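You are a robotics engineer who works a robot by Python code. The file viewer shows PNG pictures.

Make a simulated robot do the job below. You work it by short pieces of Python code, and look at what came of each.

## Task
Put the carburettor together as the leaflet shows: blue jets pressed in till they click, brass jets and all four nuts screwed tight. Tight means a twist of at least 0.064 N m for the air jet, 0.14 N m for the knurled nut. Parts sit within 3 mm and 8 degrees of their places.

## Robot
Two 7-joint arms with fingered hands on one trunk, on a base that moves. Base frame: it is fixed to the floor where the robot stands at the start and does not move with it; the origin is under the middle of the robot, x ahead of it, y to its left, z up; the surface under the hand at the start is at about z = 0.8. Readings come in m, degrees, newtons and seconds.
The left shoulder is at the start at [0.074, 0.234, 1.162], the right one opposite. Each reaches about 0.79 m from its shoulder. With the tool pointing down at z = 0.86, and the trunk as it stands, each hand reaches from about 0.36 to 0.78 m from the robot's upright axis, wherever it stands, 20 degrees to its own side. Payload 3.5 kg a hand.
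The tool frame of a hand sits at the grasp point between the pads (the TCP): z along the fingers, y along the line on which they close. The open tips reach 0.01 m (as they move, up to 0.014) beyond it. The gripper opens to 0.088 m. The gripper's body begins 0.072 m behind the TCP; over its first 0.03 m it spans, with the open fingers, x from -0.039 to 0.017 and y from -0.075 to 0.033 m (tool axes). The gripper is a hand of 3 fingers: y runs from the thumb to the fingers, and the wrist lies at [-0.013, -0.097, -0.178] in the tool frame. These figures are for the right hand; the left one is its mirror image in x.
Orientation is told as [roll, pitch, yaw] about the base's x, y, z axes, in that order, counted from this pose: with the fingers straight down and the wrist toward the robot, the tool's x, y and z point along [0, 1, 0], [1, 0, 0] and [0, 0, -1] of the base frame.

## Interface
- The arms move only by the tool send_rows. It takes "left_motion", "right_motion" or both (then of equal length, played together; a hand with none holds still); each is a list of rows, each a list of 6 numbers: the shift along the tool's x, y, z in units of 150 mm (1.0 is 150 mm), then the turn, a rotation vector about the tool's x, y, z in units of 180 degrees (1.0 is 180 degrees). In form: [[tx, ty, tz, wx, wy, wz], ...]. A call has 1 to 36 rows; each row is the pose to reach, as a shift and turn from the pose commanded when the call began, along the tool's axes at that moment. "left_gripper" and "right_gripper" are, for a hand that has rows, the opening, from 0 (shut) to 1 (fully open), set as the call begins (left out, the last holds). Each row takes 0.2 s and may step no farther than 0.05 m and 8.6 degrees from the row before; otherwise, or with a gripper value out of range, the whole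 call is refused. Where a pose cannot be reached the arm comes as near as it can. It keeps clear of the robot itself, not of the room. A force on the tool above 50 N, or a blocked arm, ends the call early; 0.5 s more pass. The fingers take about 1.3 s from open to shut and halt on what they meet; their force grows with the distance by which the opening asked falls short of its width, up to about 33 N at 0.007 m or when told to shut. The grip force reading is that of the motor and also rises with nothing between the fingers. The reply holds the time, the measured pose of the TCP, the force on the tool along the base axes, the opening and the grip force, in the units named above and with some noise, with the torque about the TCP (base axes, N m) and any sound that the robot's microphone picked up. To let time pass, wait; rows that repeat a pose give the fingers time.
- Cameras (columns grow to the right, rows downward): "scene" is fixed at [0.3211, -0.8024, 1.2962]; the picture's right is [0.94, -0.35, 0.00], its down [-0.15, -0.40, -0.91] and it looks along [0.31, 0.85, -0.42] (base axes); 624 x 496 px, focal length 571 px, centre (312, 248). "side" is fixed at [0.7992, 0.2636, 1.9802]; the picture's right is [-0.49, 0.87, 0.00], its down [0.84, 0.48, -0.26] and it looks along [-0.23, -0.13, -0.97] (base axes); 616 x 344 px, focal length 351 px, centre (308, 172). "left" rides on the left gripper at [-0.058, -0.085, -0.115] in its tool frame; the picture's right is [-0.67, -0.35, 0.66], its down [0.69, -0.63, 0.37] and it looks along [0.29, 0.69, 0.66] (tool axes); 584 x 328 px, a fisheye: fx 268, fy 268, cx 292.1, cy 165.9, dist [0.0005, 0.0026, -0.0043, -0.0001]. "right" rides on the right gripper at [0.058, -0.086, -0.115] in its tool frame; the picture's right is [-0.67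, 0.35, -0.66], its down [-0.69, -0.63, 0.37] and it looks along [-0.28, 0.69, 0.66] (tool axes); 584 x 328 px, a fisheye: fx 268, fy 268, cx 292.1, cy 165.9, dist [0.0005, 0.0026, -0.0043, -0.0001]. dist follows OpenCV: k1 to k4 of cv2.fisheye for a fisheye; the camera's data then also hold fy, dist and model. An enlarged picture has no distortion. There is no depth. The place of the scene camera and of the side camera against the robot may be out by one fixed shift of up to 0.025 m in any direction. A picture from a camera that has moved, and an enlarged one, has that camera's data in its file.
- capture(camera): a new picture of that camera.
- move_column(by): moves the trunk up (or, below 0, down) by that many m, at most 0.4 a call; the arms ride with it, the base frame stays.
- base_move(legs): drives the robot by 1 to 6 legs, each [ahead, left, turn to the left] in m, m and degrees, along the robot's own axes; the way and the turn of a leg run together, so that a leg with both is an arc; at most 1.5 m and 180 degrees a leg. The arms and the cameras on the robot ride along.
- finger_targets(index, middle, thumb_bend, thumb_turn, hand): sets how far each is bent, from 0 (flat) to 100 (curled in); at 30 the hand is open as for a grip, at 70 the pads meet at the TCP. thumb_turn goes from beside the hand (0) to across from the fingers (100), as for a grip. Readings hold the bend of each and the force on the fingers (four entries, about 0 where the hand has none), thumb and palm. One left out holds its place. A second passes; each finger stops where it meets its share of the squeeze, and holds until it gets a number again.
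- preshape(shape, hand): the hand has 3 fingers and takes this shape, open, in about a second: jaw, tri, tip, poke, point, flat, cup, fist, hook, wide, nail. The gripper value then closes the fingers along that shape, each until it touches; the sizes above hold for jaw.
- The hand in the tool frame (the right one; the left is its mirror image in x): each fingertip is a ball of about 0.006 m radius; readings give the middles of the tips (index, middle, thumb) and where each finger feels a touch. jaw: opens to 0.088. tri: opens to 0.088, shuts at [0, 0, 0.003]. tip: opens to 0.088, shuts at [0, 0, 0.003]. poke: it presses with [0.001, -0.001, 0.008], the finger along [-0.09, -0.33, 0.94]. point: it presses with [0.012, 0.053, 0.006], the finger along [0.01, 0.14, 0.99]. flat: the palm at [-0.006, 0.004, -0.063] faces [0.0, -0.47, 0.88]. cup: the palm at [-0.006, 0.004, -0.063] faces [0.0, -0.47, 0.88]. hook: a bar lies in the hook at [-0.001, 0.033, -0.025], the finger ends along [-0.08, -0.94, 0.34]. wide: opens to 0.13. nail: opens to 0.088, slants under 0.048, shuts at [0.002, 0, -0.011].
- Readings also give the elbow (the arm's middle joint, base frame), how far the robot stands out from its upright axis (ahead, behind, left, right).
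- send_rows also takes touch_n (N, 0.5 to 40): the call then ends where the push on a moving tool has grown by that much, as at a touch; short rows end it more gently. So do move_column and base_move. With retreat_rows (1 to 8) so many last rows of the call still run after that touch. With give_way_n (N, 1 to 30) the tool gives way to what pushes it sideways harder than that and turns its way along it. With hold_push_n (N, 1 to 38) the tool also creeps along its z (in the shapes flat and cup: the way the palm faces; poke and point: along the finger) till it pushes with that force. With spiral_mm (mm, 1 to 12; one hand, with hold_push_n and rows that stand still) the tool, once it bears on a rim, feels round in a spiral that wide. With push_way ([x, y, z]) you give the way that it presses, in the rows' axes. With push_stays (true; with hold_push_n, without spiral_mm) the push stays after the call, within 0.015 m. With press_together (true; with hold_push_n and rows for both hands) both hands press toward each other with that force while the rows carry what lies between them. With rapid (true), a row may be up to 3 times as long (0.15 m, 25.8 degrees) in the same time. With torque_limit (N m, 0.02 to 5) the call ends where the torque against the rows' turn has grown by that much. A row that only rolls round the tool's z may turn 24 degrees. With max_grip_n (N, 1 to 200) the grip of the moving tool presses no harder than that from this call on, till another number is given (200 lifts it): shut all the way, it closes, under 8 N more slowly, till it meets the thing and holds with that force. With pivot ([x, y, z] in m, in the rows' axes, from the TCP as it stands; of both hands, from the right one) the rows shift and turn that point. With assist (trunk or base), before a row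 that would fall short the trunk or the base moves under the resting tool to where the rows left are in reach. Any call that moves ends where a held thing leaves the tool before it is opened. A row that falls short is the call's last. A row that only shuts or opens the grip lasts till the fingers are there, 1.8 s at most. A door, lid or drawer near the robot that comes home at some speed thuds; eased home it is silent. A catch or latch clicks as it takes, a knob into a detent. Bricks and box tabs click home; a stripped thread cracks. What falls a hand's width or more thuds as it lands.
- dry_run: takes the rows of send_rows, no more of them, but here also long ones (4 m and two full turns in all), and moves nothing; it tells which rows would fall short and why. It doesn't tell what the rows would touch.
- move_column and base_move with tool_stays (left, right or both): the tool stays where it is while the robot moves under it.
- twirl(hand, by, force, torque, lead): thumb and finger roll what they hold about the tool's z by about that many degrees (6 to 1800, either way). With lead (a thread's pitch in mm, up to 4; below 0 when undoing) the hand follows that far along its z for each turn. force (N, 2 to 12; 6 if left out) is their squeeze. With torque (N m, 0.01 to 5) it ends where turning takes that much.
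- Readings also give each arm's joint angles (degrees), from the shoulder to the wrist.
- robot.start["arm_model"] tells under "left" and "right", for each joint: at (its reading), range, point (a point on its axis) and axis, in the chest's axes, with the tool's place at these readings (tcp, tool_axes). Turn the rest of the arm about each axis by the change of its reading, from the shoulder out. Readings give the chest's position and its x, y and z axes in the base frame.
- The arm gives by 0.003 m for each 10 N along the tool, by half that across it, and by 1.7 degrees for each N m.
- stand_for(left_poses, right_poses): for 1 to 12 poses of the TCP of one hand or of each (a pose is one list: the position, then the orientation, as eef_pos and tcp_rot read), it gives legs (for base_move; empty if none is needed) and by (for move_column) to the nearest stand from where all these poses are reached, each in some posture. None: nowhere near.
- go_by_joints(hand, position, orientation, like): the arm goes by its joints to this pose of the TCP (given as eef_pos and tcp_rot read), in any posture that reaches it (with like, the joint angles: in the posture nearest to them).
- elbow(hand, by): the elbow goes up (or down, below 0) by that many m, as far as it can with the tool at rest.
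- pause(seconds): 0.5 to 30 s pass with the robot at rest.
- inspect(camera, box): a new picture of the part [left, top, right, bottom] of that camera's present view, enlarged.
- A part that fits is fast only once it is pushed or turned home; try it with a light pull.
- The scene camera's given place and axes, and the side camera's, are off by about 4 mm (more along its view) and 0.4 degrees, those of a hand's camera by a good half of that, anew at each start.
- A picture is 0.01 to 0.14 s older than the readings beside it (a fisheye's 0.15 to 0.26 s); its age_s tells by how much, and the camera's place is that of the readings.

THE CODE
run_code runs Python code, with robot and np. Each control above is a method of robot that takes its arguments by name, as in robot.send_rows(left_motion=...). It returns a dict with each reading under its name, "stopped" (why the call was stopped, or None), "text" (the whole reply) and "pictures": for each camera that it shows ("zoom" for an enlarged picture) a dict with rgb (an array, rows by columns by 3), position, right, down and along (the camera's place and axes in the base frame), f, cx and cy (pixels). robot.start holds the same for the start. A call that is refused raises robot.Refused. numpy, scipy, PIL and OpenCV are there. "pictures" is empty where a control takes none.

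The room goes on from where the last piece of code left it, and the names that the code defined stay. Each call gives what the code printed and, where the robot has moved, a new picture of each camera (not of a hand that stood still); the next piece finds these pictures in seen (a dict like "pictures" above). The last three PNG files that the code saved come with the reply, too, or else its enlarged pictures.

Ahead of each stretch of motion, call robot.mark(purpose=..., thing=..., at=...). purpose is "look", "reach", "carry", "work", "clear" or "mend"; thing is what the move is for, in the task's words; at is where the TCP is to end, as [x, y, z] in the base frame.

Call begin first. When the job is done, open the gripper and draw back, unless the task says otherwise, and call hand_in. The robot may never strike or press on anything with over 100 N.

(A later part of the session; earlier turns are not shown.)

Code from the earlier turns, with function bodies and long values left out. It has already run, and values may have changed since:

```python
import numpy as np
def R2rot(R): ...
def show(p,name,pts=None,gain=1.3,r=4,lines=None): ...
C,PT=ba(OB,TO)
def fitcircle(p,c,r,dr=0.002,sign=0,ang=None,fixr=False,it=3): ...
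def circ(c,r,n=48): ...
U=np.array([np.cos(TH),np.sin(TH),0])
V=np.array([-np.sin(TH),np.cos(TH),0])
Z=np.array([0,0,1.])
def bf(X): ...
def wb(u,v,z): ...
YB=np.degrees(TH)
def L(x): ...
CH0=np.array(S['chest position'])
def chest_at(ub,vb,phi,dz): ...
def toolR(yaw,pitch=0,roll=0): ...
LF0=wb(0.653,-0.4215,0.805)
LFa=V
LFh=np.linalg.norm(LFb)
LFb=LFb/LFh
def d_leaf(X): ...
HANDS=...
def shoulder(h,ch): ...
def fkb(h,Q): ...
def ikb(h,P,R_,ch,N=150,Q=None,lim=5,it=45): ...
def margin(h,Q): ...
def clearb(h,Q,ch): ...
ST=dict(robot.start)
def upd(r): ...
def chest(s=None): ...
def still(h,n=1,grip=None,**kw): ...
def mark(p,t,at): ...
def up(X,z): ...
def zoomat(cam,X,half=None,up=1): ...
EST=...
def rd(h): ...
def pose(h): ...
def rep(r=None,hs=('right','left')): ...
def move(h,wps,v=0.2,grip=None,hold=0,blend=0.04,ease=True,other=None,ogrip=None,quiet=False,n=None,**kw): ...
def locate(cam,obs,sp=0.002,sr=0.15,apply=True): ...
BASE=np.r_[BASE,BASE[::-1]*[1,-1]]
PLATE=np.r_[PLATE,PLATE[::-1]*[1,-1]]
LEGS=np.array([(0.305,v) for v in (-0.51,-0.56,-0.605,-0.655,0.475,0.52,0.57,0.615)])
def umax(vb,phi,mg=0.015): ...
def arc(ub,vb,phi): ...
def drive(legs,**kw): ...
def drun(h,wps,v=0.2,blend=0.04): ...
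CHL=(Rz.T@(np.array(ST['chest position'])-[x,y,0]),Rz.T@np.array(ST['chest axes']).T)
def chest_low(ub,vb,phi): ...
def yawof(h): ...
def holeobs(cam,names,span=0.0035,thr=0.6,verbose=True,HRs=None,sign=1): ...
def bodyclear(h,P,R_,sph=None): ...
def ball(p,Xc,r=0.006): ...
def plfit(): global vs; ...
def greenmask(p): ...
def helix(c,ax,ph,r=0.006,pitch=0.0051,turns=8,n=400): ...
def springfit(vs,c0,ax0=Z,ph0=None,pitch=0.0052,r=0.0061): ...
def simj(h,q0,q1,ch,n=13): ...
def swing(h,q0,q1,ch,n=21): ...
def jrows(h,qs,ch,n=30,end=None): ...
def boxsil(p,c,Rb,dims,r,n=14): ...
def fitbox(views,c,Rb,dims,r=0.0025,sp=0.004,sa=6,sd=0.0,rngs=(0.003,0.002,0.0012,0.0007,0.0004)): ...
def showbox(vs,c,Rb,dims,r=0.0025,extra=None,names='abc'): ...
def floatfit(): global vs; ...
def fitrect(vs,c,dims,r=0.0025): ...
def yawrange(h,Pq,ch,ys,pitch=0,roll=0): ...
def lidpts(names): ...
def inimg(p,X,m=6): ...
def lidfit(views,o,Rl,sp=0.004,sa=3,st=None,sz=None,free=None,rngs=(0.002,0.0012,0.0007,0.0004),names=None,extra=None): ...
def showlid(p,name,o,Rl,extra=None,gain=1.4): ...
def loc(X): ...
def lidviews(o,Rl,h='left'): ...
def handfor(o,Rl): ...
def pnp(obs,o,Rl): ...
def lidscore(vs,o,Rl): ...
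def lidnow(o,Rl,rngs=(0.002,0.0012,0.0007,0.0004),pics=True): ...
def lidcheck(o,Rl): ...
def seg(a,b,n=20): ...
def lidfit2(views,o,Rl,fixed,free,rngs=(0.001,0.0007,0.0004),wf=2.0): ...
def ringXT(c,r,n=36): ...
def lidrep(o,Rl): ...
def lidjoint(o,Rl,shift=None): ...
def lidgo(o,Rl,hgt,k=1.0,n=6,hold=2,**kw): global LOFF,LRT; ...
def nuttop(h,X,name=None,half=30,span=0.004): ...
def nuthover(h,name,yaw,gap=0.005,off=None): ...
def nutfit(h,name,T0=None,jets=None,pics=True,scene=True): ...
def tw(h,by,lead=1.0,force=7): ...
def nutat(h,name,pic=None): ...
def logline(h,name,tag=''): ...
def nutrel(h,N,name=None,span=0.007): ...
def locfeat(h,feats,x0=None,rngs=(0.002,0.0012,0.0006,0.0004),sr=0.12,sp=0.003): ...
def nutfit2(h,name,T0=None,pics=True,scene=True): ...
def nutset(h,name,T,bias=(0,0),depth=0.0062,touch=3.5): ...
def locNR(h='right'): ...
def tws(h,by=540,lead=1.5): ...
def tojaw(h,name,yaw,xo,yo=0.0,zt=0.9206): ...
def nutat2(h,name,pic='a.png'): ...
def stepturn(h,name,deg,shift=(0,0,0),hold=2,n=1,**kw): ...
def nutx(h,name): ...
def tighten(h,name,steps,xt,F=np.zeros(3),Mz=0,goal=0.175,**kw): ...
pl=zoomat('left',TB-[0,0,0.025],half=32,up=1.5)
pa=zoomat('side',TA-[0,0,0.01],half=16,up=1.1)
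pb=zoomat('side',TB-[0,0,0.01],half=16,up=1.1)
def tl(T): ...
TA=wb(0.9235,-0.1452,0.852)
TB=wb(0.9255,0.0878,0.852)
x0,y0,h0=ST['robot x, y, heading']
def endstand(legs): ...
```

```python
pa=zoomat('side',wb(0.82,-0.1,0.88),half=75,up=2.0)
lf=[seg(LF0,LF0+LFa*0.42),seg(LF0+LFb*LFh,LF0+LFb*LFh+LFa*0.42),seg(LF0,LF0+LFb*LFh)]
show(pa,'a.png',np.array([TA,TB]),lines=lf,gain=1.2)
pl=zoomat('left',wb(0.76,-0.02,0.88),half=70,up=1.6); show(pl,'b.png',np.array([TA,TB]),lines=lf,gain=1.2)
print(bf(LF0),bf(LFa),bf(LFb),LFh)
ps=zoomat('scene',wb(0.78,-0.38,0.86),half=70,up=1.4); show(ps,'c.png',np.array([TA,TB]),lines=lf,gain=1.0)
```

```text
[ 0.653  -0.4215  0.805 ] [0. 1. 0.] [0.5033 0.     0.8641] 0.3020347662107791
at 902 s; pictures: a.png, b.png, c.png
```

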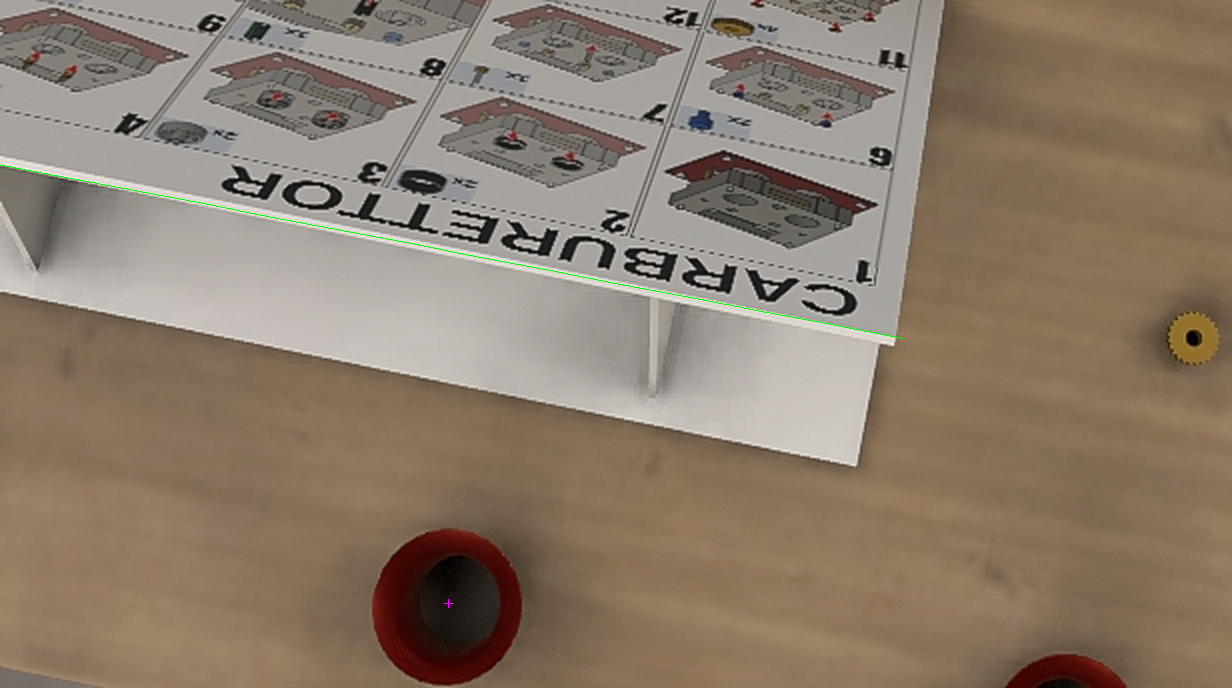

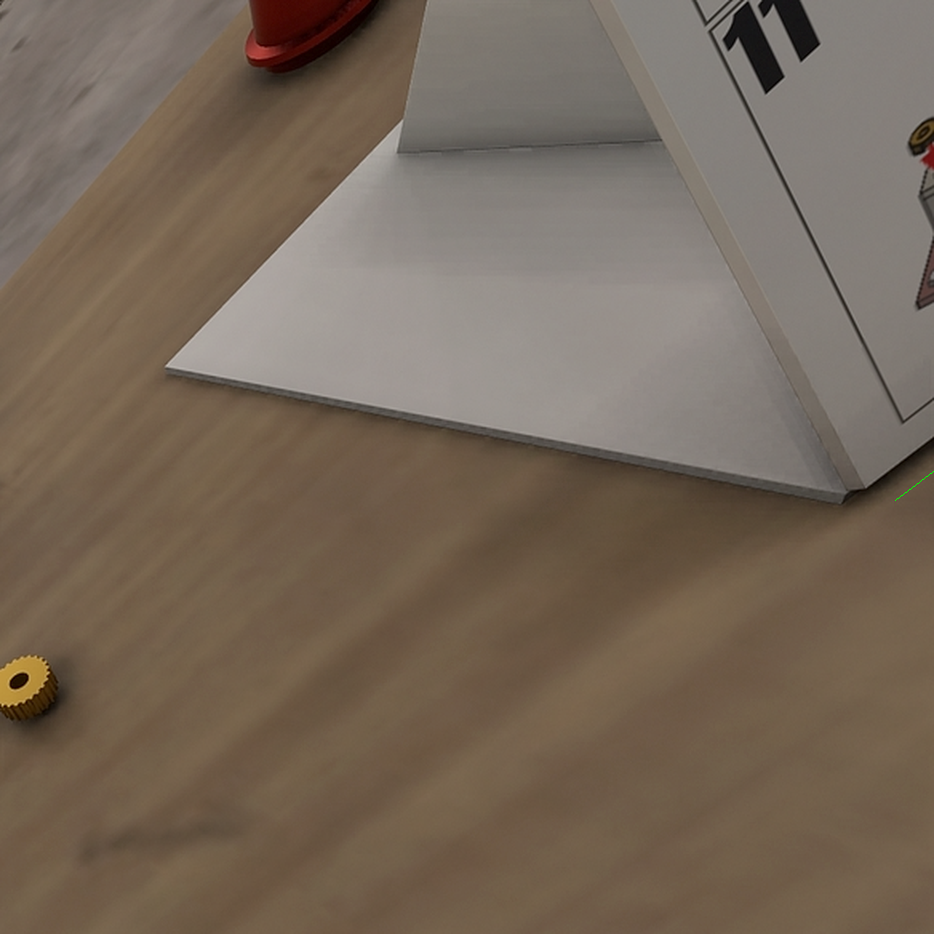

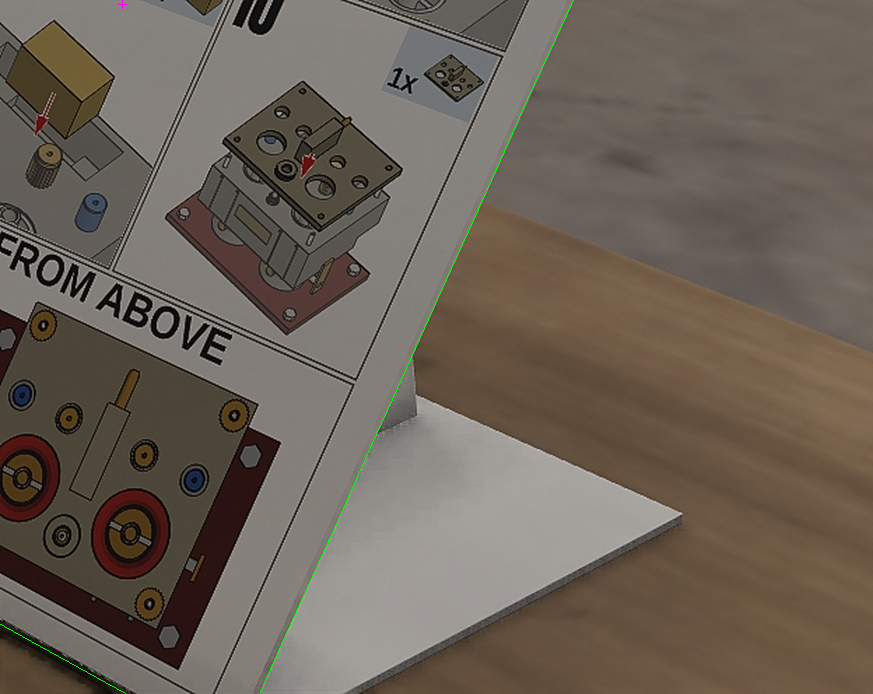

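```python
def d_tri(X,A,B_,C):
    n=np.cross(B_-A,C-A); n/=np.linalg.norm(n); d=(X-A)@n; Y=X-d[:,None]*n; ins=np.ones(len(X),bool); m=np.full(len(X),9.)
    for a,b in((A,B_),(B_,C),(C,A)):
        ins&=np.cross(b-a,Y-a)@n>=0; t=np.clip((X-a)@(b-a)/((b-a)@(b-a)),0,1); m=np.minimum(m,np.linalg.norm(X-a-t[:,None]*(b-a),axis=1))
    return np.where(ins,abs(d),m)
_dl0=d_leaf if '_dl0' not in globals() else _dl0
def d_leaf(X):
    X=np.atleast_2d(X); return np.minimum(_dl0(X),d_tri(X,wb(0.66,-0.085,0.805),wb(0.837,-0.085,0.805),wb(0.79,-0.085,1.03)))
def wristp(h,P,R_): return P+R_@np.array([-.013 if h=='right' else .013,-.097,-.178])
import time; t0=time.time(); res=[]
GA=TA-[0,0,0.016]
for tr in('low','mid'):
  for ph in(-30,-45,-60,-75,-90):
    for vb in(0.0,0.08,0.16,0.24):
      ub=umax(vb,ph); ch=chest_low(ub,vb,ph) if tr=='low' else chest_at(ub,vb,ph,0); sh=shoulder('left',ch)
      for yw in(-90,-60,-40,-20,0,20,40):
        for ro in(0,-30,-45,-60,-75):
          R_=toolR(yw,0,ro); W=wristp('left',GA,R_); d=np.linalg.norm(W-sh)
          if d>0.585: continue
          Hs=HANDS.copy(); Hs[:,0]*=-1; dl=(d_leaf(GA+Hs[:,:3]@R_.T)-Hs[:,3]).min()
          if dl<0.005 or d_leaf(W)[0]<0.05: continue
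          res.append((tr,ph,vb,yw,ro,d,dl))
print(len(res))
out=[]
for tr,ph,vb,yw,ro,d,dl in res:
    if time.time()-t0>100: print('cut'); break
    ub=umax(vb,ph); ch=chest_low(ub,vb,ph) if tr=='low' else chest_at(ub,vb,ph,0)
    Q=ikb('left',GA,toolR(yw,0,ro),ch,30)
    if not len(Q): continue
    dl,dt,el=clearb('left',Q,ch); mg=margin('left',Q); sc=np.minimum(np.minimum(dl,dt+0.01)*1000,mg*2); i=sc.argmax()
    out.append((sc[i],tr,ph,vb,yw,ro,round(d,3),round(dl[i],3),round(dt[i],3),Q[i].round(0),round(el[i,2],2)))
out.sort(key=lambda t:-t[0])
for o_ in out[:25]: print(round(o_[0]),*o_[1:])
```

```text
205
37 low -90 0.16 -20 -60 0.544 0.043 0.027 [-44.  75.  32.  59.  -6.  37. 147.] 1.01
37 low -75 0.08 -20 -60 0.538 0.043 0.027 [-27.  87.  15.  59.  -3.  40. 144.] 1.02
37 low -90 0.24 -20 -60 0.549 0.043 0.027 [-32. 101. -14.  55.  53.  44. 120.] 1.06
37 low -60 0.0 -20 -60 0.547 0.038 0.027 [ 23.  94. -38.  55.   3.  46. 139.] 1.02
37 low -75 0.16 -20 -60 0.542 0.042 0.027 [  47.  103.  -85.   60. -113.  -43.  -37.] 1.06
37 low -45 0.0 -20 -60 0.57 0.042 0.027 [ 56.  66. -25.  41. 145. -55.  13.] 0.94
37 low -60 0.08 -20 -60 0.549 0.043 0.027 [ 29.  67.  12.  54. 124. -54.  26.] 0.91
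37 low -45 0.08 -20 -60 0.581 0.043 0.027 [ 67.  55. -21.  30. 129. -55.  16.] 0.94
37 low -75 0.24 -20 -60 0.556 0.043 0.027 [  80.   93. -118.   51. -111.  -40.  -34.] 1.05
37 low -60 0.16 -20 -60 0.562 0.043 0.027 [ 46.  70. -16.  46. 134. -43.  21.] 0.94
34 low -75 0.0 -20 -60 0.547 0.034 0.027 [-33.  76.  30.  57. -22.  50. 147.] 1.0
33 low -75 0.16 -40 -45 0.584 0.033 0.033 [ 31.  78.   9.  29. 139. -77.   9.] 0.97
29 low -90 0.08 -20 -60 0.55 0.03 0.019 [-17.  50.  76.  60. 121. -73.  29.] 0.88
26 mid -90 0.24 -20 -45 0.581 0.026 0.033 [  5.  63.  24.  38. 110. -41.  17.] 1.02
26 low -90 0.24 -20 -45 0.537 0.026 0.033 [-23.  76.  38.  60. 121. -39.  36.] 0.98
26 low -75 0.16 -20 -45 0.529 0.026 0.033 [  1. 103. -22.  62.  -2.  26. 158.] 1.07
26 low -75 0.24 -20 -45 0.548 0.026 0.033 [ 34.  61.  34.  54.  81. -67.  45.] 0.89
26 low -60 0.0 -20 -45 0.531 0.026 0.033 [ 10.  81.  10.  61. 131. -49.  24.] 0.97
26 low -60 0.08 -20 -45 0.536 0.026 0.033 [ 30.  73.   5.  59. 110. -54.  37.] 0.94
26 low -60 0.16 -20 -45 0.553 0.026 0.032 [ 51.  52.  26.  51.  77. -72.  40.] 0.89
26 low -60 0.24 -20 -45 0.581 0.026 0.033 [ 76.  67. -59.  32. 134. -39.  26.] 0.99
26 low -45 0.08 -20 -45 0.572 0.026 0.033 [ 73.  63. -46.  39. 127. -47.  25.] 0.98
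26 low -90 0.16 -40 -45 0.585 0.026 0.033 [-22.  81.  26.  33. -46.  72. 138.] 1.0
25 low -75 0.08 -20 -45 0.522 0.025 0.015 [  6.  58.  56.  67.  97. -76.  41.] 0.88
25 mid -90 0.16 -20 -45 0.566 0.025 0.033 [-18.  68.  19.  49. 138. -33.   7.] 1.04
at 902 s; pictures: none, as the robot has not moved
```

```python
def d_box(Xb,lo,hi): return np.linalg.norm(np.maximum(np.maximum(np.array(lo)-Xb,Xb-np.array(hi)),0),axis=1)
RBm=np.array([U,V,Z])
def d_carb(X,tr=()):
    Xb=X@RBm.T
    d=np.minimum(d_box(Xb,(0.404,-0.101,0.8),(0.556,0.082,0.909)),d_box(Xb,(0.456,-0.018,0.9),(0.545,-0.001,0.937)))
    for n in('sNL','sNR','sFR','sFL'): c=bf(PT[n]); d=np.minimum(d,d_box(Xb,(c[0]-.009,c[1]-.009,0.9),(c[0]+.009,c[1]+.009,0.9225)))
    for n in('jL','jR','bL','bR','pump'): c=bf(PT[n]); d=np.minimum(d,d_box(Xb,(c[0]-.007,c[1]-.007,0.9),(c[0]+.007,c[1]+.007,0.9215 if n=='pump' else 0.918)))
    for n in tr: c=bf(PT[n]); d=np.minimum(d,np.hypot(np.maximum(np.hypot(Xb[:,0]-c[0],Xb[:,1]-c[1])-0.0275,0),np.maximum(Xb[:,2]-0.952,0)))
    return np.minimum(d,d_box(Xb,(0.375,0.14,0.8),(0.42,0.51,0.827)))
def armpts(h,Q,ch):
    p,r,pts,_=fkb(h,Q); p=p@ch[1].T+ch[0]; r=ch[1]@r; pts=pts@ch[1].T+ch[0]
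    Hs=HANDS.copy()
    if h=='left': Hs[:,0]*=-1
    t=np.linspace(0,1,7)[None,:,None]
    X=np.concatenate([p[:,None]+np.einsum('nij,kj->nki',r,Hs[:,:3]),pts[:,3:4]+(pts[:,5:6]-pts[:,3:4])*t,pts[:,1:2]+(pts[:,3:4]-pts[:,1:2])*t],1)
    return X,np.r_[Hs[:,3],np.full(7,.048),np.full(7,.060)],pts[:,3]
def clear3(h,Q,ch,tr=()):
    X,rad,el=armpts(h,Q,ch); n=len(Q)
    dl=(d_leaf(X.reshape(-1,3)).reshape(n,-1)-rad).min(1); Xb=X@RBm.T
    dt=(d_box(Xb.reshape(-1,3),(0.308,-3,0.7),(0.975,3,0.803)).reshape(n,-1)-rad)[:,2:].min(1)
    dc=(d_carb(X.reshape(-1,3),tr).reshape(n,-1)-rad)[:,2:].min(1)
    return dl,dt,dc,el
def bestq(h,P,R_,ch,tr=(),N=50,sg=-1,Q0=None):
    Q=ikb(h,P,R_,ch,N); 
    if len(Q) and sg: Q=Q[np.sign(Q[:,5])==sg]
    if len(Q) and h=='left': Q=Q[Q[:,4]>0]
    if not len(Q): return None
    dl,dt,dc,el=clear3(h,Q,ch,tr); mg=margin(h,Q); sc=np.minimum(np.minimum(np.minimum(dl,dt),dc+0.01)*1000,mg*1.5)+el[:,2]; i=sc.argmax()
    return f'sc{sc[i]:.0f} {Q[i].round(0).astype(int)} lf{dl[i]*1000:.0f} tb{dt[i]*1000:.0f} cb{dc[i]*1000:.0f} mg{mg[i]:.0f} el{el[i,2]:.2f}'
N3=wb(0.775,0.117,0.815); N4=wb(0.7823,0.2429,0.815)
GB=up(TB,0.829); GA=up(TA,0.829); ZPl=0.829-0.802+0.9089-0.007
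for ub,vb,ph in((0.10,0.10,0),(0.085,0.12,-12),(0.08,0.18,-20)):
    print('== stand',ub,vb,ph); ch=chest_at(ub,vb,ph,0)
    for nm,N in(('n3',N3),('n4',N4)):
        for yw in(-30,0): print(' ',nm,yw,bestq('left',N,toolR(yw),ch))
    for nm,ys in(('sFL',(-70,-95)),('sNL',(-100,-125))):
        for yw in ys: print(' ',nm,yw,bestq('left',up(PT[nm],0.92),toolR(yw),ch))
    cl=chest_low(ub,vb,ph)
    for yw,ro in((45,-45),(25,-45),(45,-60),(20,-30)): print('  B low',yw,ro,bestq('left',GB,toolR(yw,0,ro),cl,sg=0))
    for yw in(-20,-50,-80):
        print('  placeR',yw,'low',bestq('left',up(PT['boreR'],ZPl),toolR(yw,0,-45),cl,sg=0))
```

```text
== stand 0.1 0.1 0
  n3 -30 sc23 [  93   18 -111   43  114  -29   22] lf96 tb22 cb96 mg36 el1.12
  n3 0 sc23 [  94   14 -110   44   87  -47   82] lf43 tb22 cb104 mg37 el1.12
  n4 -30 sc23 [  95   32 -124   52  144  -20   -9] lf216 tb22 cb173 mg20 el1.15
  n4 0 sc23 [ 68  30 -56  59  57 -66  64] lf163 tb22 cb146 mg53 el1.03
  sFL -70 sc23 [ 129   32 -131  108   33   -1   90] lf133 tb127 cb12 mg16 el1.32
  sFL -95 sc19 [ 95  42 -88  99 122 -47 -17] lf148 tb127 cb7 mg42 el1.17
  sNL -100 sc32 [ 55  28 -47 123 101 -98  19] lf259 tb112 cb21 mg21 el0.97
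  sNL -125 sc34 [ 96  41 -89 115 129 -52 -33] lf251 tb127 cb23 mg29 el1.18
  B low 45 -45 sc28 [ 108    8 -112   21   86  -41  134] lf70 tb27 cb92 mg19 el1.00
  B low 25 -45 sc28 [ 96  12 -51  21  61 -36  84] lf95 tb27 cb106 mg19 el0.98
  B low 45 -60 sc22 [ 82   6 -26  39   2 -46 131] lf82 tb21 cb46 mg29 el0.91
  B low 20 -30 None
  placeR -20 low sc20 [ 81  21 -52 131  69 -99 136] lf186 tb47 cb12 mg13 el0.91
  placeR -50 low sc18 [ 137   39 -108  118   44   -1  128] lf190 tb127 cb7 mg26 el1.20
  placeR -80 low sc13 [ 143   26 -120   96   18   47  116] lf160 tb127 cb2 mg27 el1.21
== stand 0.085 0.12 -12
  n3 -30 sc23 [  99   32 -126   59  104  -18   43] lf96 tb22 cb96 mg21 el1.16
  n3 0 sc23 [  92   32 -108   60   77  -52   97] lf43 tb22 cb107 mg39 el1.13
  n4 -30 sc23 [  88   52 -110   66  102  -21   24] lf216 tb22 cb173 mg37 el1.15
  n4 0 sc23 [ 74  51 -80  72  65 -58  83] lf163 tb22 cb150 mg67 el1.09
  sFL -70 sc23 [ 122   48 -127  116   59  -14   66] lf133 tb127 cb12 mg20 el1.30
  sFL -95 sc19 [ 102   55 -102  107  122  -34  -17] lf148 tb127 cb7 mg37 el1.22
  sNL -100 sc23 [ 129   43 -131  130    6   -4   98] lf259 tb127 cb21 mg14 el1.32
  sNL -125 sc34 [ 103   52 -100  121  128  -39  -34] lf251 tb127 cb23 mg23 el1.22
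  B low 45 -45 sc28 [ 97  34 -81  51  54 -60 151] lf70 tb27 cb127 mg21 el1.00
  B low 25 -45 sc28 [ 99  40 -90  51  65 -33 122] lf95 tb27 cb138 mg49 el1.02
  B low 45 -60 sc22 [ 78  31 -47  58  19 -58 152] lf82 tb21 cb65 mg20 el0.91
  B low 20 -30 sc33 [102  33 -87  36  87 -46  92] lf84 tb32 cb140 mg34 el1.02
  placeR -20 low sc10 [ 150   41 -117  138   35  -49 -162] lf186 tb127 cb12 mg6 el1.25
  placeR -50 low sc18 [ 148   45 -125  125  123   13   49] lf190 tb127 cb7 mg19 el1.24
  placeR -80 low sc13 [ 152   30 -139  104   40   52   97] lf160 tb127 cb2 mg8 el1.25
== stand 0.08 0.18 -20
  n3 -30 sc23 [  99   36 -127   63   90  -20   61] lf96 tb22 cb96 mg20 el1.17
  n3 0 sc23 [ 81  36 -85  62  68 -67  99] lf43 tb22 cb107 mg59 el1.09
  n4 -30 sc23 [  93   56 -121   73   84  -17   51] lf216 tb22 cb173 mg26 el1.17
  n4 0 sc23 [ 79  56 -91  77  66 -58  97] lf163 tb22 cb150 mg56 el1.12
  sFL -70 sc23 [ 115   52 -117  115   65  -27   67] lf133 tb127 cb12 mg29 el1.27
  sFL -95 sc19 [ 110   54 -112  107  122  -24  -13] lf148 tb127 cb7 mg35 el1.25
  sNL -100 sc26 [ 49  34 -41 127  93 -99  31] lf259 tb105 cb21 mg17 el0.97
  sNL -125 sc34 [ 114   48 -113  119  135  -25  -40] lf251 tb127 cb23 mg25 el1.26
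  B low 45 -45 sc28 [ 84  34 -51  53  38 -73 145] lf70 tb27 cb95 mg27 el0.95
  B low 25 -45 sc28 [ 94  46 -81  56  58 -42 129] lf95 tb27 cb131 mg43 el1.00
  B low 45 -60 sc22 [ 72  31 -35  61  14 -64 150] lf82 tb21 cb54 mg22 el0.89
  B low 20 -30 sc33 [ 110   38 -114   43   99  -38  104] lf84 tb32 cb156 mg33 el1.06
  placeR -20 low sc17 [  76   26  -46  133   68 -113  147] lf186 tb32 cb12 mg11 el0.90
  placeR -50 low sc18 [ 149   43 -128  123  137   16   39] lf190 tb127 cb7 mg19 el1.25
  placeR -80 low sc13 [ 137   43 -119  103   12   34  130] lf160 tb127 cb2 mg28 el1.19
at 902 s; pictures: none, as the robot has not moved
```

```python
for ub,vb,ph in((0.065,0.15,-15),):
    print('== stand',ub,vb,ph); ch=chest_at(ub,vb,ph,0)
    for nm,N in(('n3',N3),('n4',N4)):
        for yw in(-25,-10): print(' ',nm,yw,bestq('left',N,toolR(yw),ch))
    for nm,ys in(('sFL',(-60,-85,-110)),('sNL',(-90,-115,-140))):
        for yw in ys: print(' ',nm,yw,bestq('left',up(PT[nm],0.92),toolR(yw),ch))
    cl=chest_low(ub,vb,ph)
    for yw,ro in((35,-45),(20,-45),(30,-50)): print('  B low',yw,ro,bestq('left',GB,toolR(yw,0,ro),cl,sg=0))
for ub,vb,ph in((-0.03,0.15,-10),(-0.03,0.22,-20),(0.0,0.25,-25)):
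    cl=chest_low(ub,vb,ph); print('== S3',ub,vb,ph)
    for yw in(0,-20,-40):
        print('  placeR',yw,bestq('left',up(PT['boreR'],ZPl),toolR(yw,0,-45),cl,sg=0))
        print('  placeL',yw,bestq('left',up(PT['boreL'],ZPl),toolR(yw,0,-50),cl,tr=('boreR',),sg=0))
Ppk=wb(0.32,-0.31,1.01)
for yw in(30,45,60): print(yw,bestq('right',Ppk,toolR(yw),chest()))
P,R_=pose('right'); wps=[(P+[0,0,0.035],R_,0.025),(Ppk,toolR(45))]; drun('right',wps)
```

```text
== stand 0.065 0.15 -15
  n3 -25 sc23 [  98   29 -129   52  108  -21   48] lf87 tb22 cb95 mg18 el1.15
  n3 -10 sc23 [  98   27 -127   53   93  -33   80] lf61 tb22 cb101 mg20 el1.15
  n4 -25 sc23 [  95   47 -126   63  105  -16   35] lf207 tb22 cb167 mg21 el1.17
  n4 -10 sc23 [  92   48 -117   67   78  -31   77] lf180 tb22 cb153 mg30 el1.16
  sFL -60 sc29 [ 113   51 -114  114   66  -33   74] lf129 tb127 cb18 mg30 el1.26
  sFL -85 sc19 [ 91  55 -87 106 102 -43  11] lf142 tb127 cb7 mg38 el1.18
  sFL -110 sc21 [ 65  40 -47  94 117 -87 -13] lf157 tb127 cb10 mg47 el1.04
  sNL -90 sc24 [ 58  43 -51 128  88 -85  36] lf252 tb127 cb19 mg16 el1.02
  sNL -115 sc33 [ 94  53 -91 120 112 -43 -11] lf257 tb127 cb21 mg24 el1.19
  sNL -140 sc34 [ 92  48 -86 110 136 -61 -42] lf242 tb127 cb22 mg28 el1.17
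  B low 35 -45 sc28 [ 98  34 -87  42  60 -44 135] lf84 tb27 cb129 mg37 el1.01
  B low 20 -45 sc28 [ 102   36 -101   38   91  -23   98] lf101 tb27 cb139 mg36 el1.02
  B low 30 -50 sc26 [ 110   33 -127   45   65  -20  154] lf94 tb25 cb150 mg18 el1.05
== S3 -0.03 0.15 -10
  placeR 0 sc11 [ 99  35 -67 117  64 -91 160] lf190 tb127 cb0 mg12 el1.02
  placeL 0 sc17 [ 87  52 -60 133  59 -85 156] lf195 tb125 cb10 mg11 el0.99
  placeR -20 sc23 [120  46 -93 113  58 -42 142] lf186 tb127 cb12 mg30 el1.13
  placeL -20 sc24 [ 121   64 -101  127   41  -30  149] lf189 tb125 cb13 mg17 el1.14
  placeR -40 sc24 [ 139   40 -121  102   57    6  120] lf188 tb127 cb12 mg26 el1.20
  placeL -40 sc18 [ 133   59 -120  114   36    9  129] lf187 tb125 cb7 mg27 el1.18
== S3 -0.03 0.22 -20
  placeR 0 sc11 [  95   34  -63  114   64 -101  164] lf190 tb127 cb0 mg8 el1.00
  placeL 0 sc18 [ 147   48 -126  133   41  -60 -153] lf195 tb125 cb10 mg11 el1.24
  placeR -20 sc23 [ 89  39 -56 111  65 -76 130] lf186 tb116 cb12 mg33 el0.98
  placeL -20 sc24 [100  65 -76 128  55 -51 142] lf189 tb125 cb13 mg16 el1.07
  placeR -40 sc23 [ 87  41 -53 102  83 -60  91] lf188 tb113 cb12 mg42 el0.98
  placeL -40 sc18 [ 135   61 -123  117  117    4   54] lf187 tb125 cb7 mg24 el1.19
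== S3 0.0 0.25 -25
  placeR 0 sc11 [ 147   32 -118  116   64  -62 -162] lf190 tb127 cb0 mg10 el1.23
  placeL 0 sc9 [ 165   30 -142  135   37  -56 -124] lf195 tb125 cb10 mg5 el1.29
  placeR -20 sc23 [113  47 -85 116  60 -63 154] lf186 tb127 cb12 mg18 el1.10
  placeL -20 sc19 [ 64  41 -33 132  66 -93 130] lf189 tb20 cb13 mg12 el0.88
  placeR -40 sc24 [ 134   47 -114  108   45  -15  145] lf188 tb127 cb12 mg27 el1.19
  placeL -40 sc18 [ 144   58 -134  123  138   16   35] lf187 tb125 cb7 mg13 el1.22
30 sc29 [-44  82  58 125 123 -71   8] lf349 tb217 cb210 mg19 el1.15
45 sc38 [-41  84  55 120 135 -75 -11] lf354 tb217 cb203 mg24 el1.16
60 sc40 [ 126   25  120  118  -57 -126 -122] lf362 tb217 cb200 mg26 el1.30
9 rows: every row is in reach
leaflet clearance 0.237 at [ 0.418 -0.088  0.921] part 0 wrist-shoulder 0.308 0.344
at 902 s; pictures: scene, side
```

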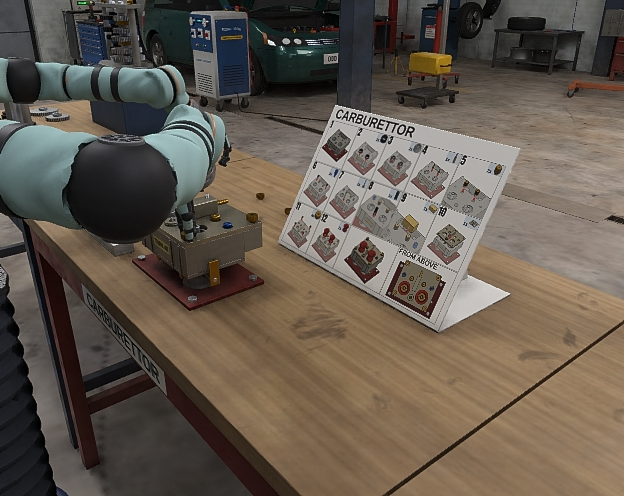

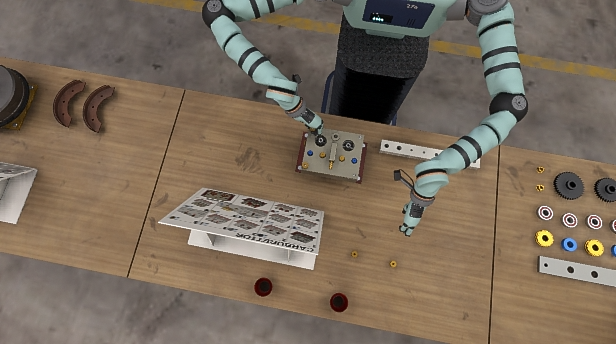

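```python
h='right'; Ppk=wb(0.503,-0.205,1.05)
mark('clear','knurled nut 2',Ppk)
r=still(h,1,grip=0.034,max_grip_n=200); P,R_=pose(h)
r=move(h,[(P+[0,0,0.04],R_,0.025),(Ppk,toolR(50))],v=0.2)
leg=arc(0.065,0.15,-15); print(leg, umax(0.15,-15))
mark('reach','knurled nut 3',up(N3,0.8145))
r=drive([leg])
```

```text
> right_mean force: [1.49, -0.29, 0.32]
  > stops so far: 1
R t=903.2 est [ 0.4177 -0.0882  0.9209] rd-est [-0.7  1.4 -1.2] [ 0.1 -0.4  0.2] F [0.4, 0.7, -0.8] M [-0.02, 0.04, -0.03] open 0.0346 gf 0.0 ff [0.0, 0.0, 0.1, 0.1, 0.0, 0.0] q [ 58  79 -53 121 109 -58  -1] elz 1.13
  > stops so far: 1
R t=905.2 est [ 0.503 -0.205  1.05 ] rd-est [ 0.5  1.2 -0.6] [ 0.3 -0.4  0.3] F [0.0, 0.7, 0.8] M [-0.02, -0.03, 0.0] open 0.0353 gf 0.1 ff [0.0, 0.0, 0.0, 0.0, 0.1, 0.0] q [ 69  87 -47  99 131 -74  -1] elz 1.19
[0.08321551831684745, 0.059655923326771124, -16.273053440861283] 0.08940632582394087
  > stops so far: 1
R t=907.0 est [ 0.4881 -0.293   1.05  ] rd-est [-0.   3.  -1.8] [-0.1 -0.1  0.2] F [-1.5, -0.1, -0.3] M [0.02, -0.02, -0.03] open 0.0353 gf 0.1 ff [0.0, 0.0, 0.1, 0.0, 0.1, 0.0] q [ 69  87 -47  99 131 -74  -1] elz 1.18
L t=907.0 est [0.7568 0.0871 0.92  ] rd-est [-0.8  2.5 -5.7] [-0.4  0.3  0.1] F [-0.6, 0.2, -0.2] M [0.01, 0.04, 0.0] open 0.0355 gf 0.1 ff [0.1, 0.1, 0.0, 0.0, 0.0, 0.0] q [ 82  39 -66  69  74 -75  73] elz 1.11
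stand [  0.067    0.1478 -14.9269]
at 907 s; pictures: scene, right, left, side
```

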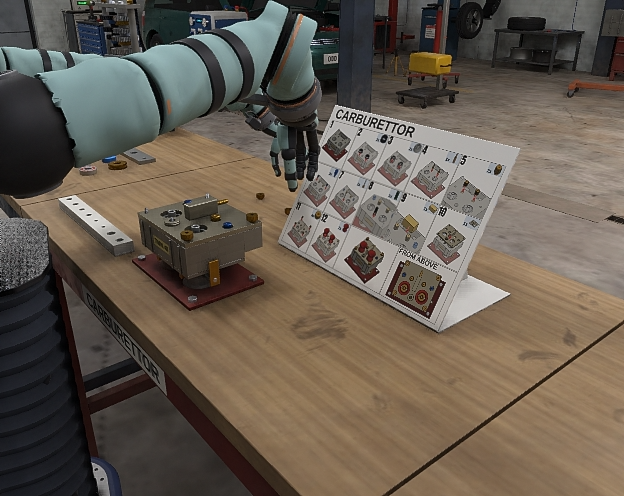

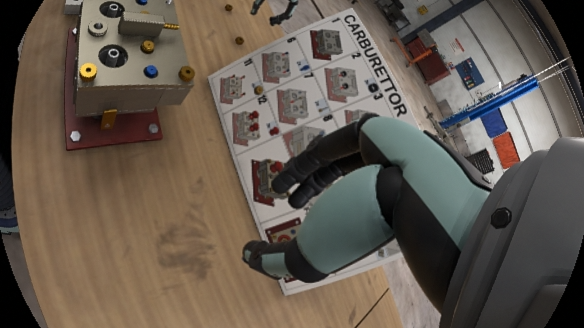

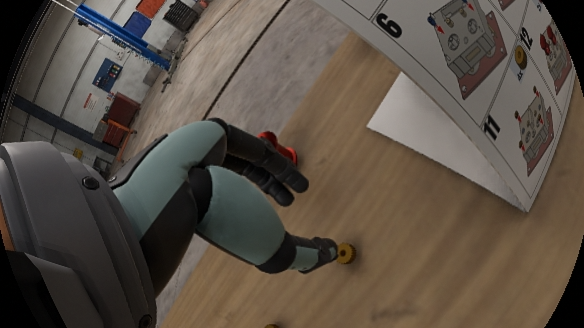

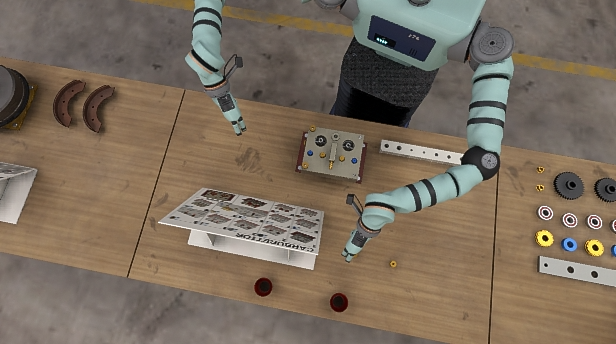

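```python
h='left'
r=upd(robot.preshape(shape='tip',hand=h)); rep(r,(h,))
p3=zoomat('scene',N3,half=10,up=1.2); pd=zoomat('side',N3,half=8,up=1.2)
c3,r3,e=fitcircle(pd,N3,0.0098,dr=0.0015,sign=0); print('side',bf(c3),r3,e)
pd4=zoomat('side',N4,half=8,up=1.2); c4,r4,e=fitcircle(pd4,N4,0.0098,dr=0.0015,sign=0); print('side',bf(c4),r4,e)
E0=pose(h); EST[h]=rd(h)
t=nutrel(h,N3,'a.png',span=0.006); print(bf(pose(h)[0]),bf(rd(h)[0]),bf(E0[0]),yawof(h))
```

```text
> stops so far: 1
L t=907.9 est [0.7568 0.0871 0.92  ] rd-est [-2.5  1.2 -3.9] [-0.4 -0.   0.1] F [1.4, -0.2, -0.1] M [-0.03, 0.02, 0.03] open 0.0785 gf 0.0 ff [0.0, 0.1, 0.0, 0.0, 0.1, 0.0] q [ 82  39 -66  69  74 -75  73] elz 1.11
side [0.7752 0.117  0.815 ] 0.009397502100144912 0.0002389957416576733
side [0.7822 0.2431 0.815 ] 0.009759502768708378 0.00022249791254032314
  nut in tool [ 33.7  12.3 101.3] k 1.0 1.0058 score 1.46
[0.754  0.0888 0.9165] [0.7543 0.0883 0.9161] [0.7568 0.0871 0.92  ] -16.126946559138716
at 908 s; pictures: scene, left, side, a.png
```

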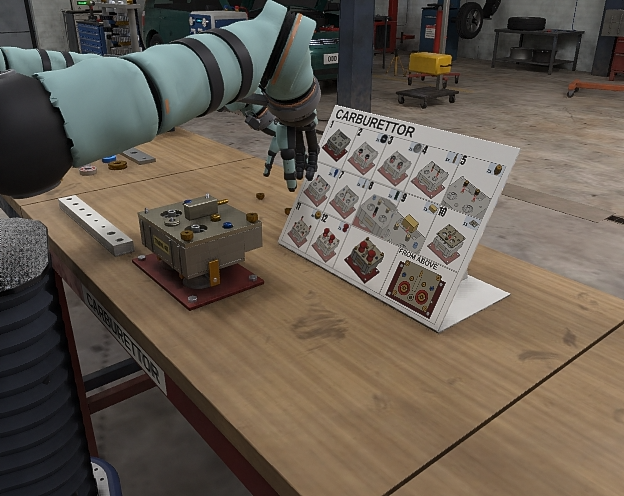

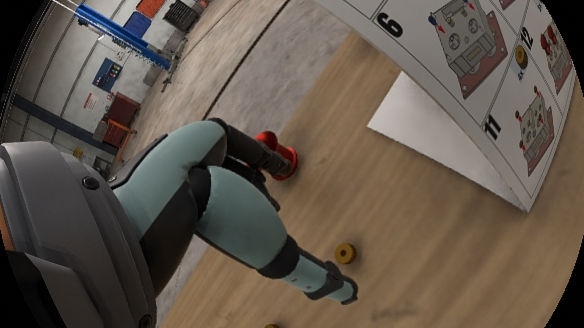

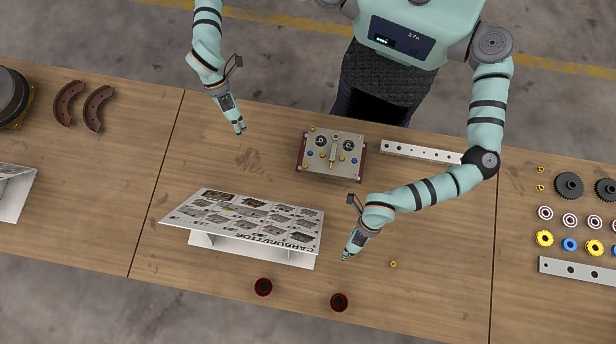

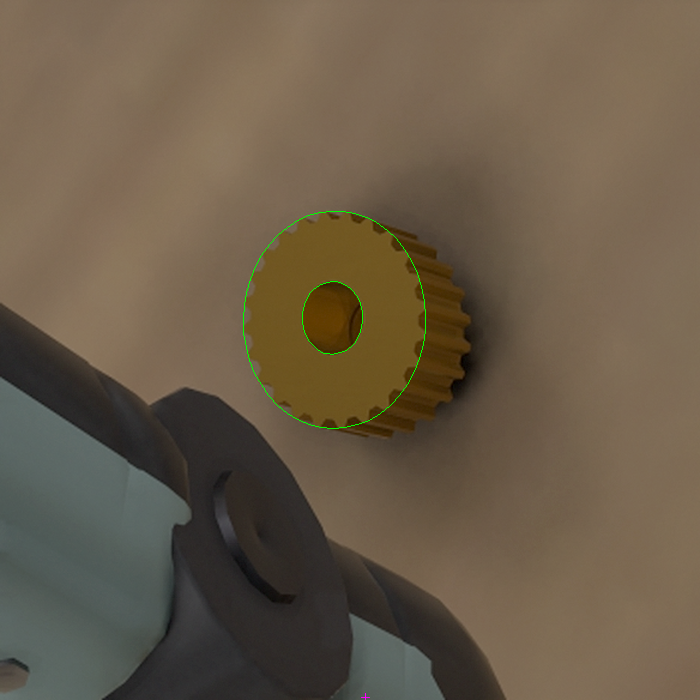

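```python
EST[h]=((pose(h)[0]+E0[0])/2,E0[1]); Rn=toolR(-22)
Pg=N3-Rn@np.array([0,-0.001,0.0015]); mark('reach','knurled nut 3',Pg)
r=move(h,[(up(Pg,0.85),Rn,0.02),(Pg,Rn)],n=9,grip=0.036,hold=3,max_grip_n=200)
t=nutrel(h,N3,'a.png',span=0.005); print(ST['left_fingertips'])
```

```text
> left_mean force: [0.02, 0.13, -0.31]
  > stops so far: 1
L t=910.6 est [0.7759 0.1166 0.8165] rd-est [-1.2  0.8 -2.2] [-0.5  0.   0.3] F [0.2, 1.3, -0.1] M [-0.02, 0.0, -0.02] open 0.0356 gf 0.1 ff [0.0, 0.0, 0.0, 0.0, 0.1, 0.1] q [ 73  35 -66  57  67 -56  55] elz 1.05
  nut in tool [ 0.9  0.8 -0.4] k 0.9816 0.9898 score 1.45
[[0.0001, 0.0229, 0.0033], [0.0064, -0.0029, -0.0388], [-0.0001, -0.024, 0.0025]]
at 911 s; pictures: scene, left, side, a.png
```

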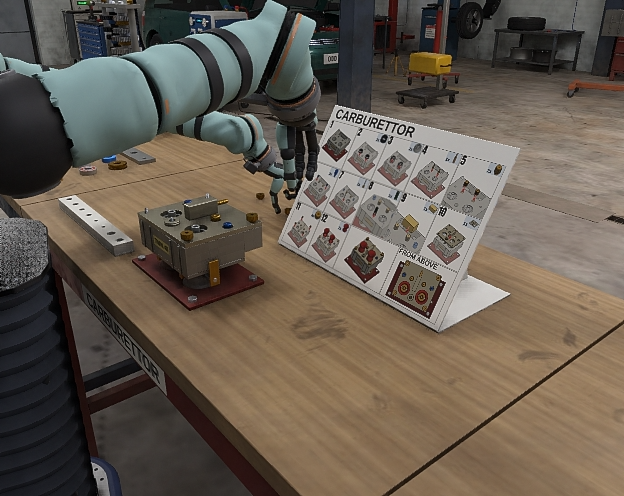

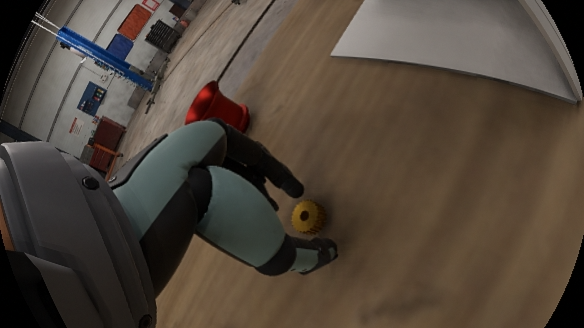

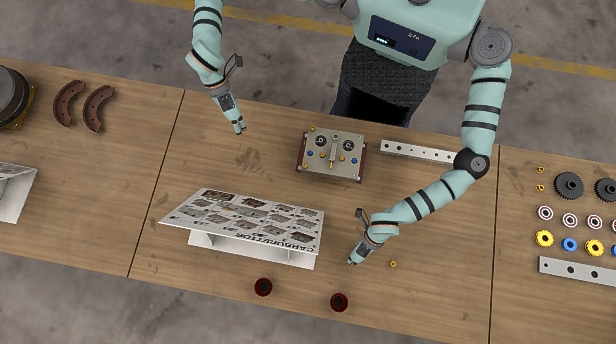

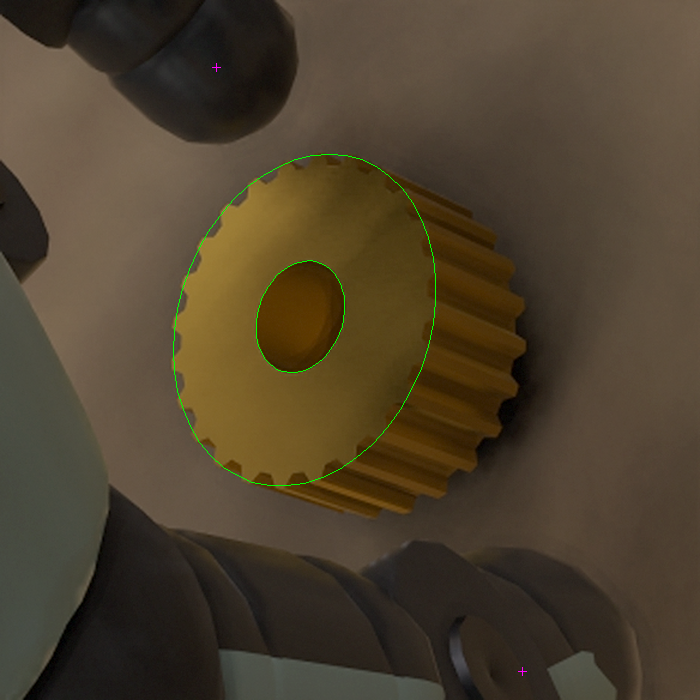

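```python
P,R_=pose(h); Pg=P+R_@((t-np.array([-0.0001,-0.0008,-0.001]))*0.9)
r=move(h,[(Pg,R_)],n=2,hold=1,quiet=True)
r=still(h,1,grip=0.0,max_grip_n=9); print(ST['left_fingertips'])
t=nutrel(h,N3,'a.png',span=0.004)
NOFF=t.copy(); P,R_=pose(h); Ph,Rh=nuthover(h,'sFL',-70,0.006)
wps=[(P+[0,0,0.03],R_,0.02),(up(P+(Ph-P)*0.5,0.955),toolR(-45),0.06),(Ph+[0,0,0.014],Rh,0.014),(Ph,Rh)]
drun(h,wps,v=0.18)
```

```text
> left_mean force: [0.03, -0.1, -0.04]
  > left_touch: [[-0.0004, 0.0099, 0.0036], -, [-0.0002, -0.0088, 0.0026]]
  > stops so far: 1
L t=913.4 est [0.7756 0.1168 0.8141] rd-est [-0.1  0.5 -2. ] [-0.5  0.   0.3] F [0.3, -0.2, 0.3] M [-0.01, -0.02, 0.0] open 0.0155 gf 9.1 ff [5.7, 0.0, 0.1, 0.0, 5.8, 0.0] q [ 73  34 -66  56  68 -56  54] elz 1.05
[[0.0001, 0.0132, 0.0033], [0.0064, -0.0028, -0.0431], [0.0003, -0.0145, 0.0023]]
  nut in tool [ 0.1 -1.4 -2.2] k 0.9833 1.0025 score 1.21
12 rows: every row is in reach
leaflet clearance 0.052 at [0.687 0.097 0.927] part 2 wrist-shoulder 0.374 0.549
at 913 s; pictures: scene, left, side, a.png
```

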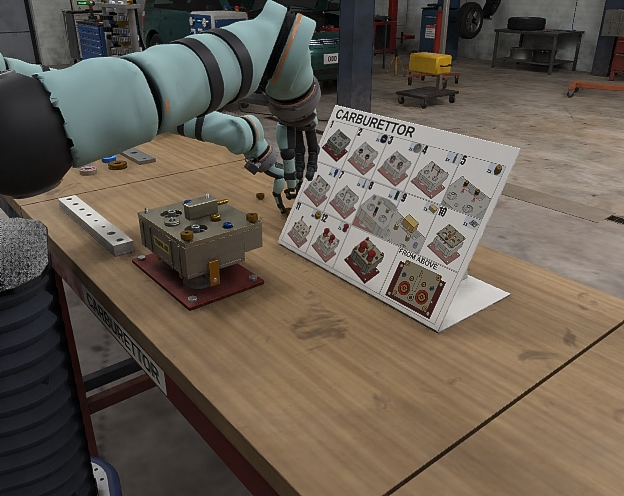

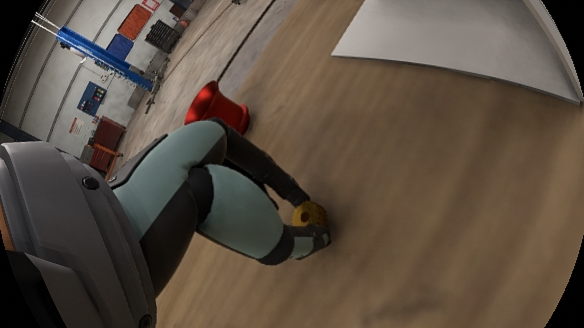

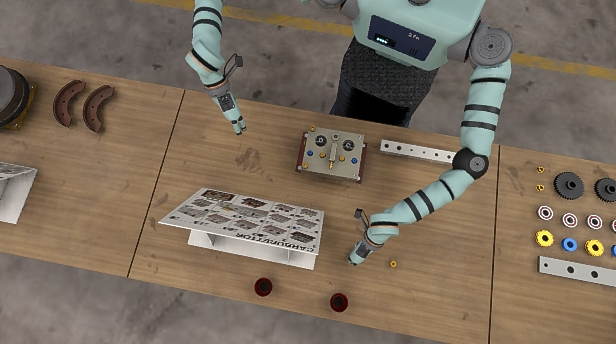

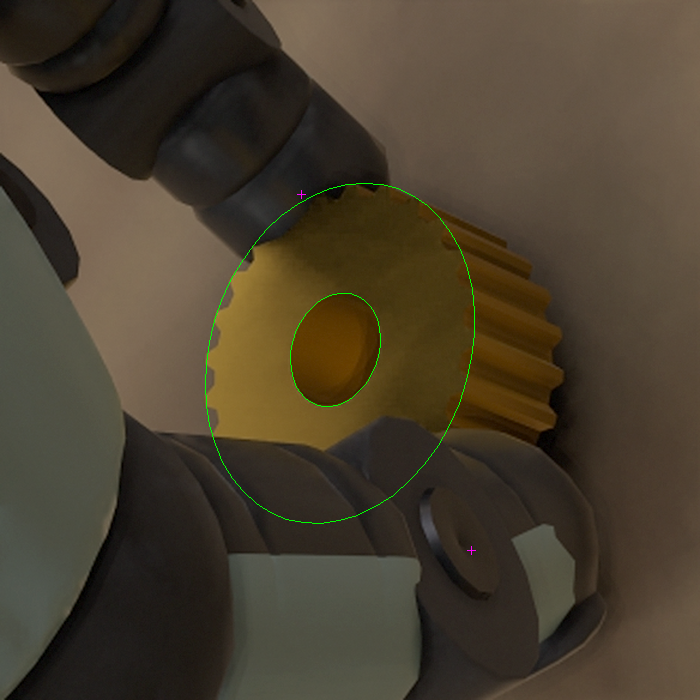

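```python
NOFF=np.array([0.0003,-0.001,-0.0015]); Ph,Rh=nuthover(h,'sFL',-70,0.007)
wps=[(P+[0,0,0.03],R_,0.02),(up(P+(Ph-P)*0.5,0.955),toolR(-45),0.06),(Ph+[0,0,0.014],Rh,0.014),(Ph,Rh)]
mark('carry','knurled nut 3',Ph)
r=move(h,wps,v=0.17,hold=4)
o=holeobs(h,['jL','bL','bR','jR'],span=0.006,verbose=True); x=locate(h,o,sr=0.08,sp=0.004)
T=nutfit2(h,'sFL')
```

```text
> left_mean force: [0.33, -0.13, -0.17]
  > left_touch: [[-0.0019, 0.0089, 0.003], -, [0.0004, -0.0093, 0.0023]]
  > stops so far: 1
L t=917.0 est [0.5421 0.0668 0.9368] rd-est [1.3 0.1 3.3] [-0.3  0.2  0.4] F [1.0, 0.5, -0.1] M [0.03, 0.02, 0.03] open 0.0146 gf 9.1 ff [8.0, 0.0, 0.0, 0.1, 8.0, 0.0] q [ 75  53 -62 113  88 -68  42] elz 1.11
    jL score 1.99 d [-1.37  3.55] res 0.03
    bL score 2.0 d [-1.09  2.29] res 0.03
    bR score 1.78 d [-1.82  6.49] res 0.04
    jR score 1.25 d [-1.7   5.52] res 0.06
  locate left dpos(bench) [ 0.04 -0.17  4.19] drot [-0.02 -0.01 -0.25] res mm 0.1
  hole r 3.34 dz 1.8 score 111.0 median 40.6 | top-stud [ 1.5  -1.71 22.39] bottom gap 9.4 in tool [1.1 0.9 0.3]
at 917 s; pictures: scene, left, side, a.png, b.png
```

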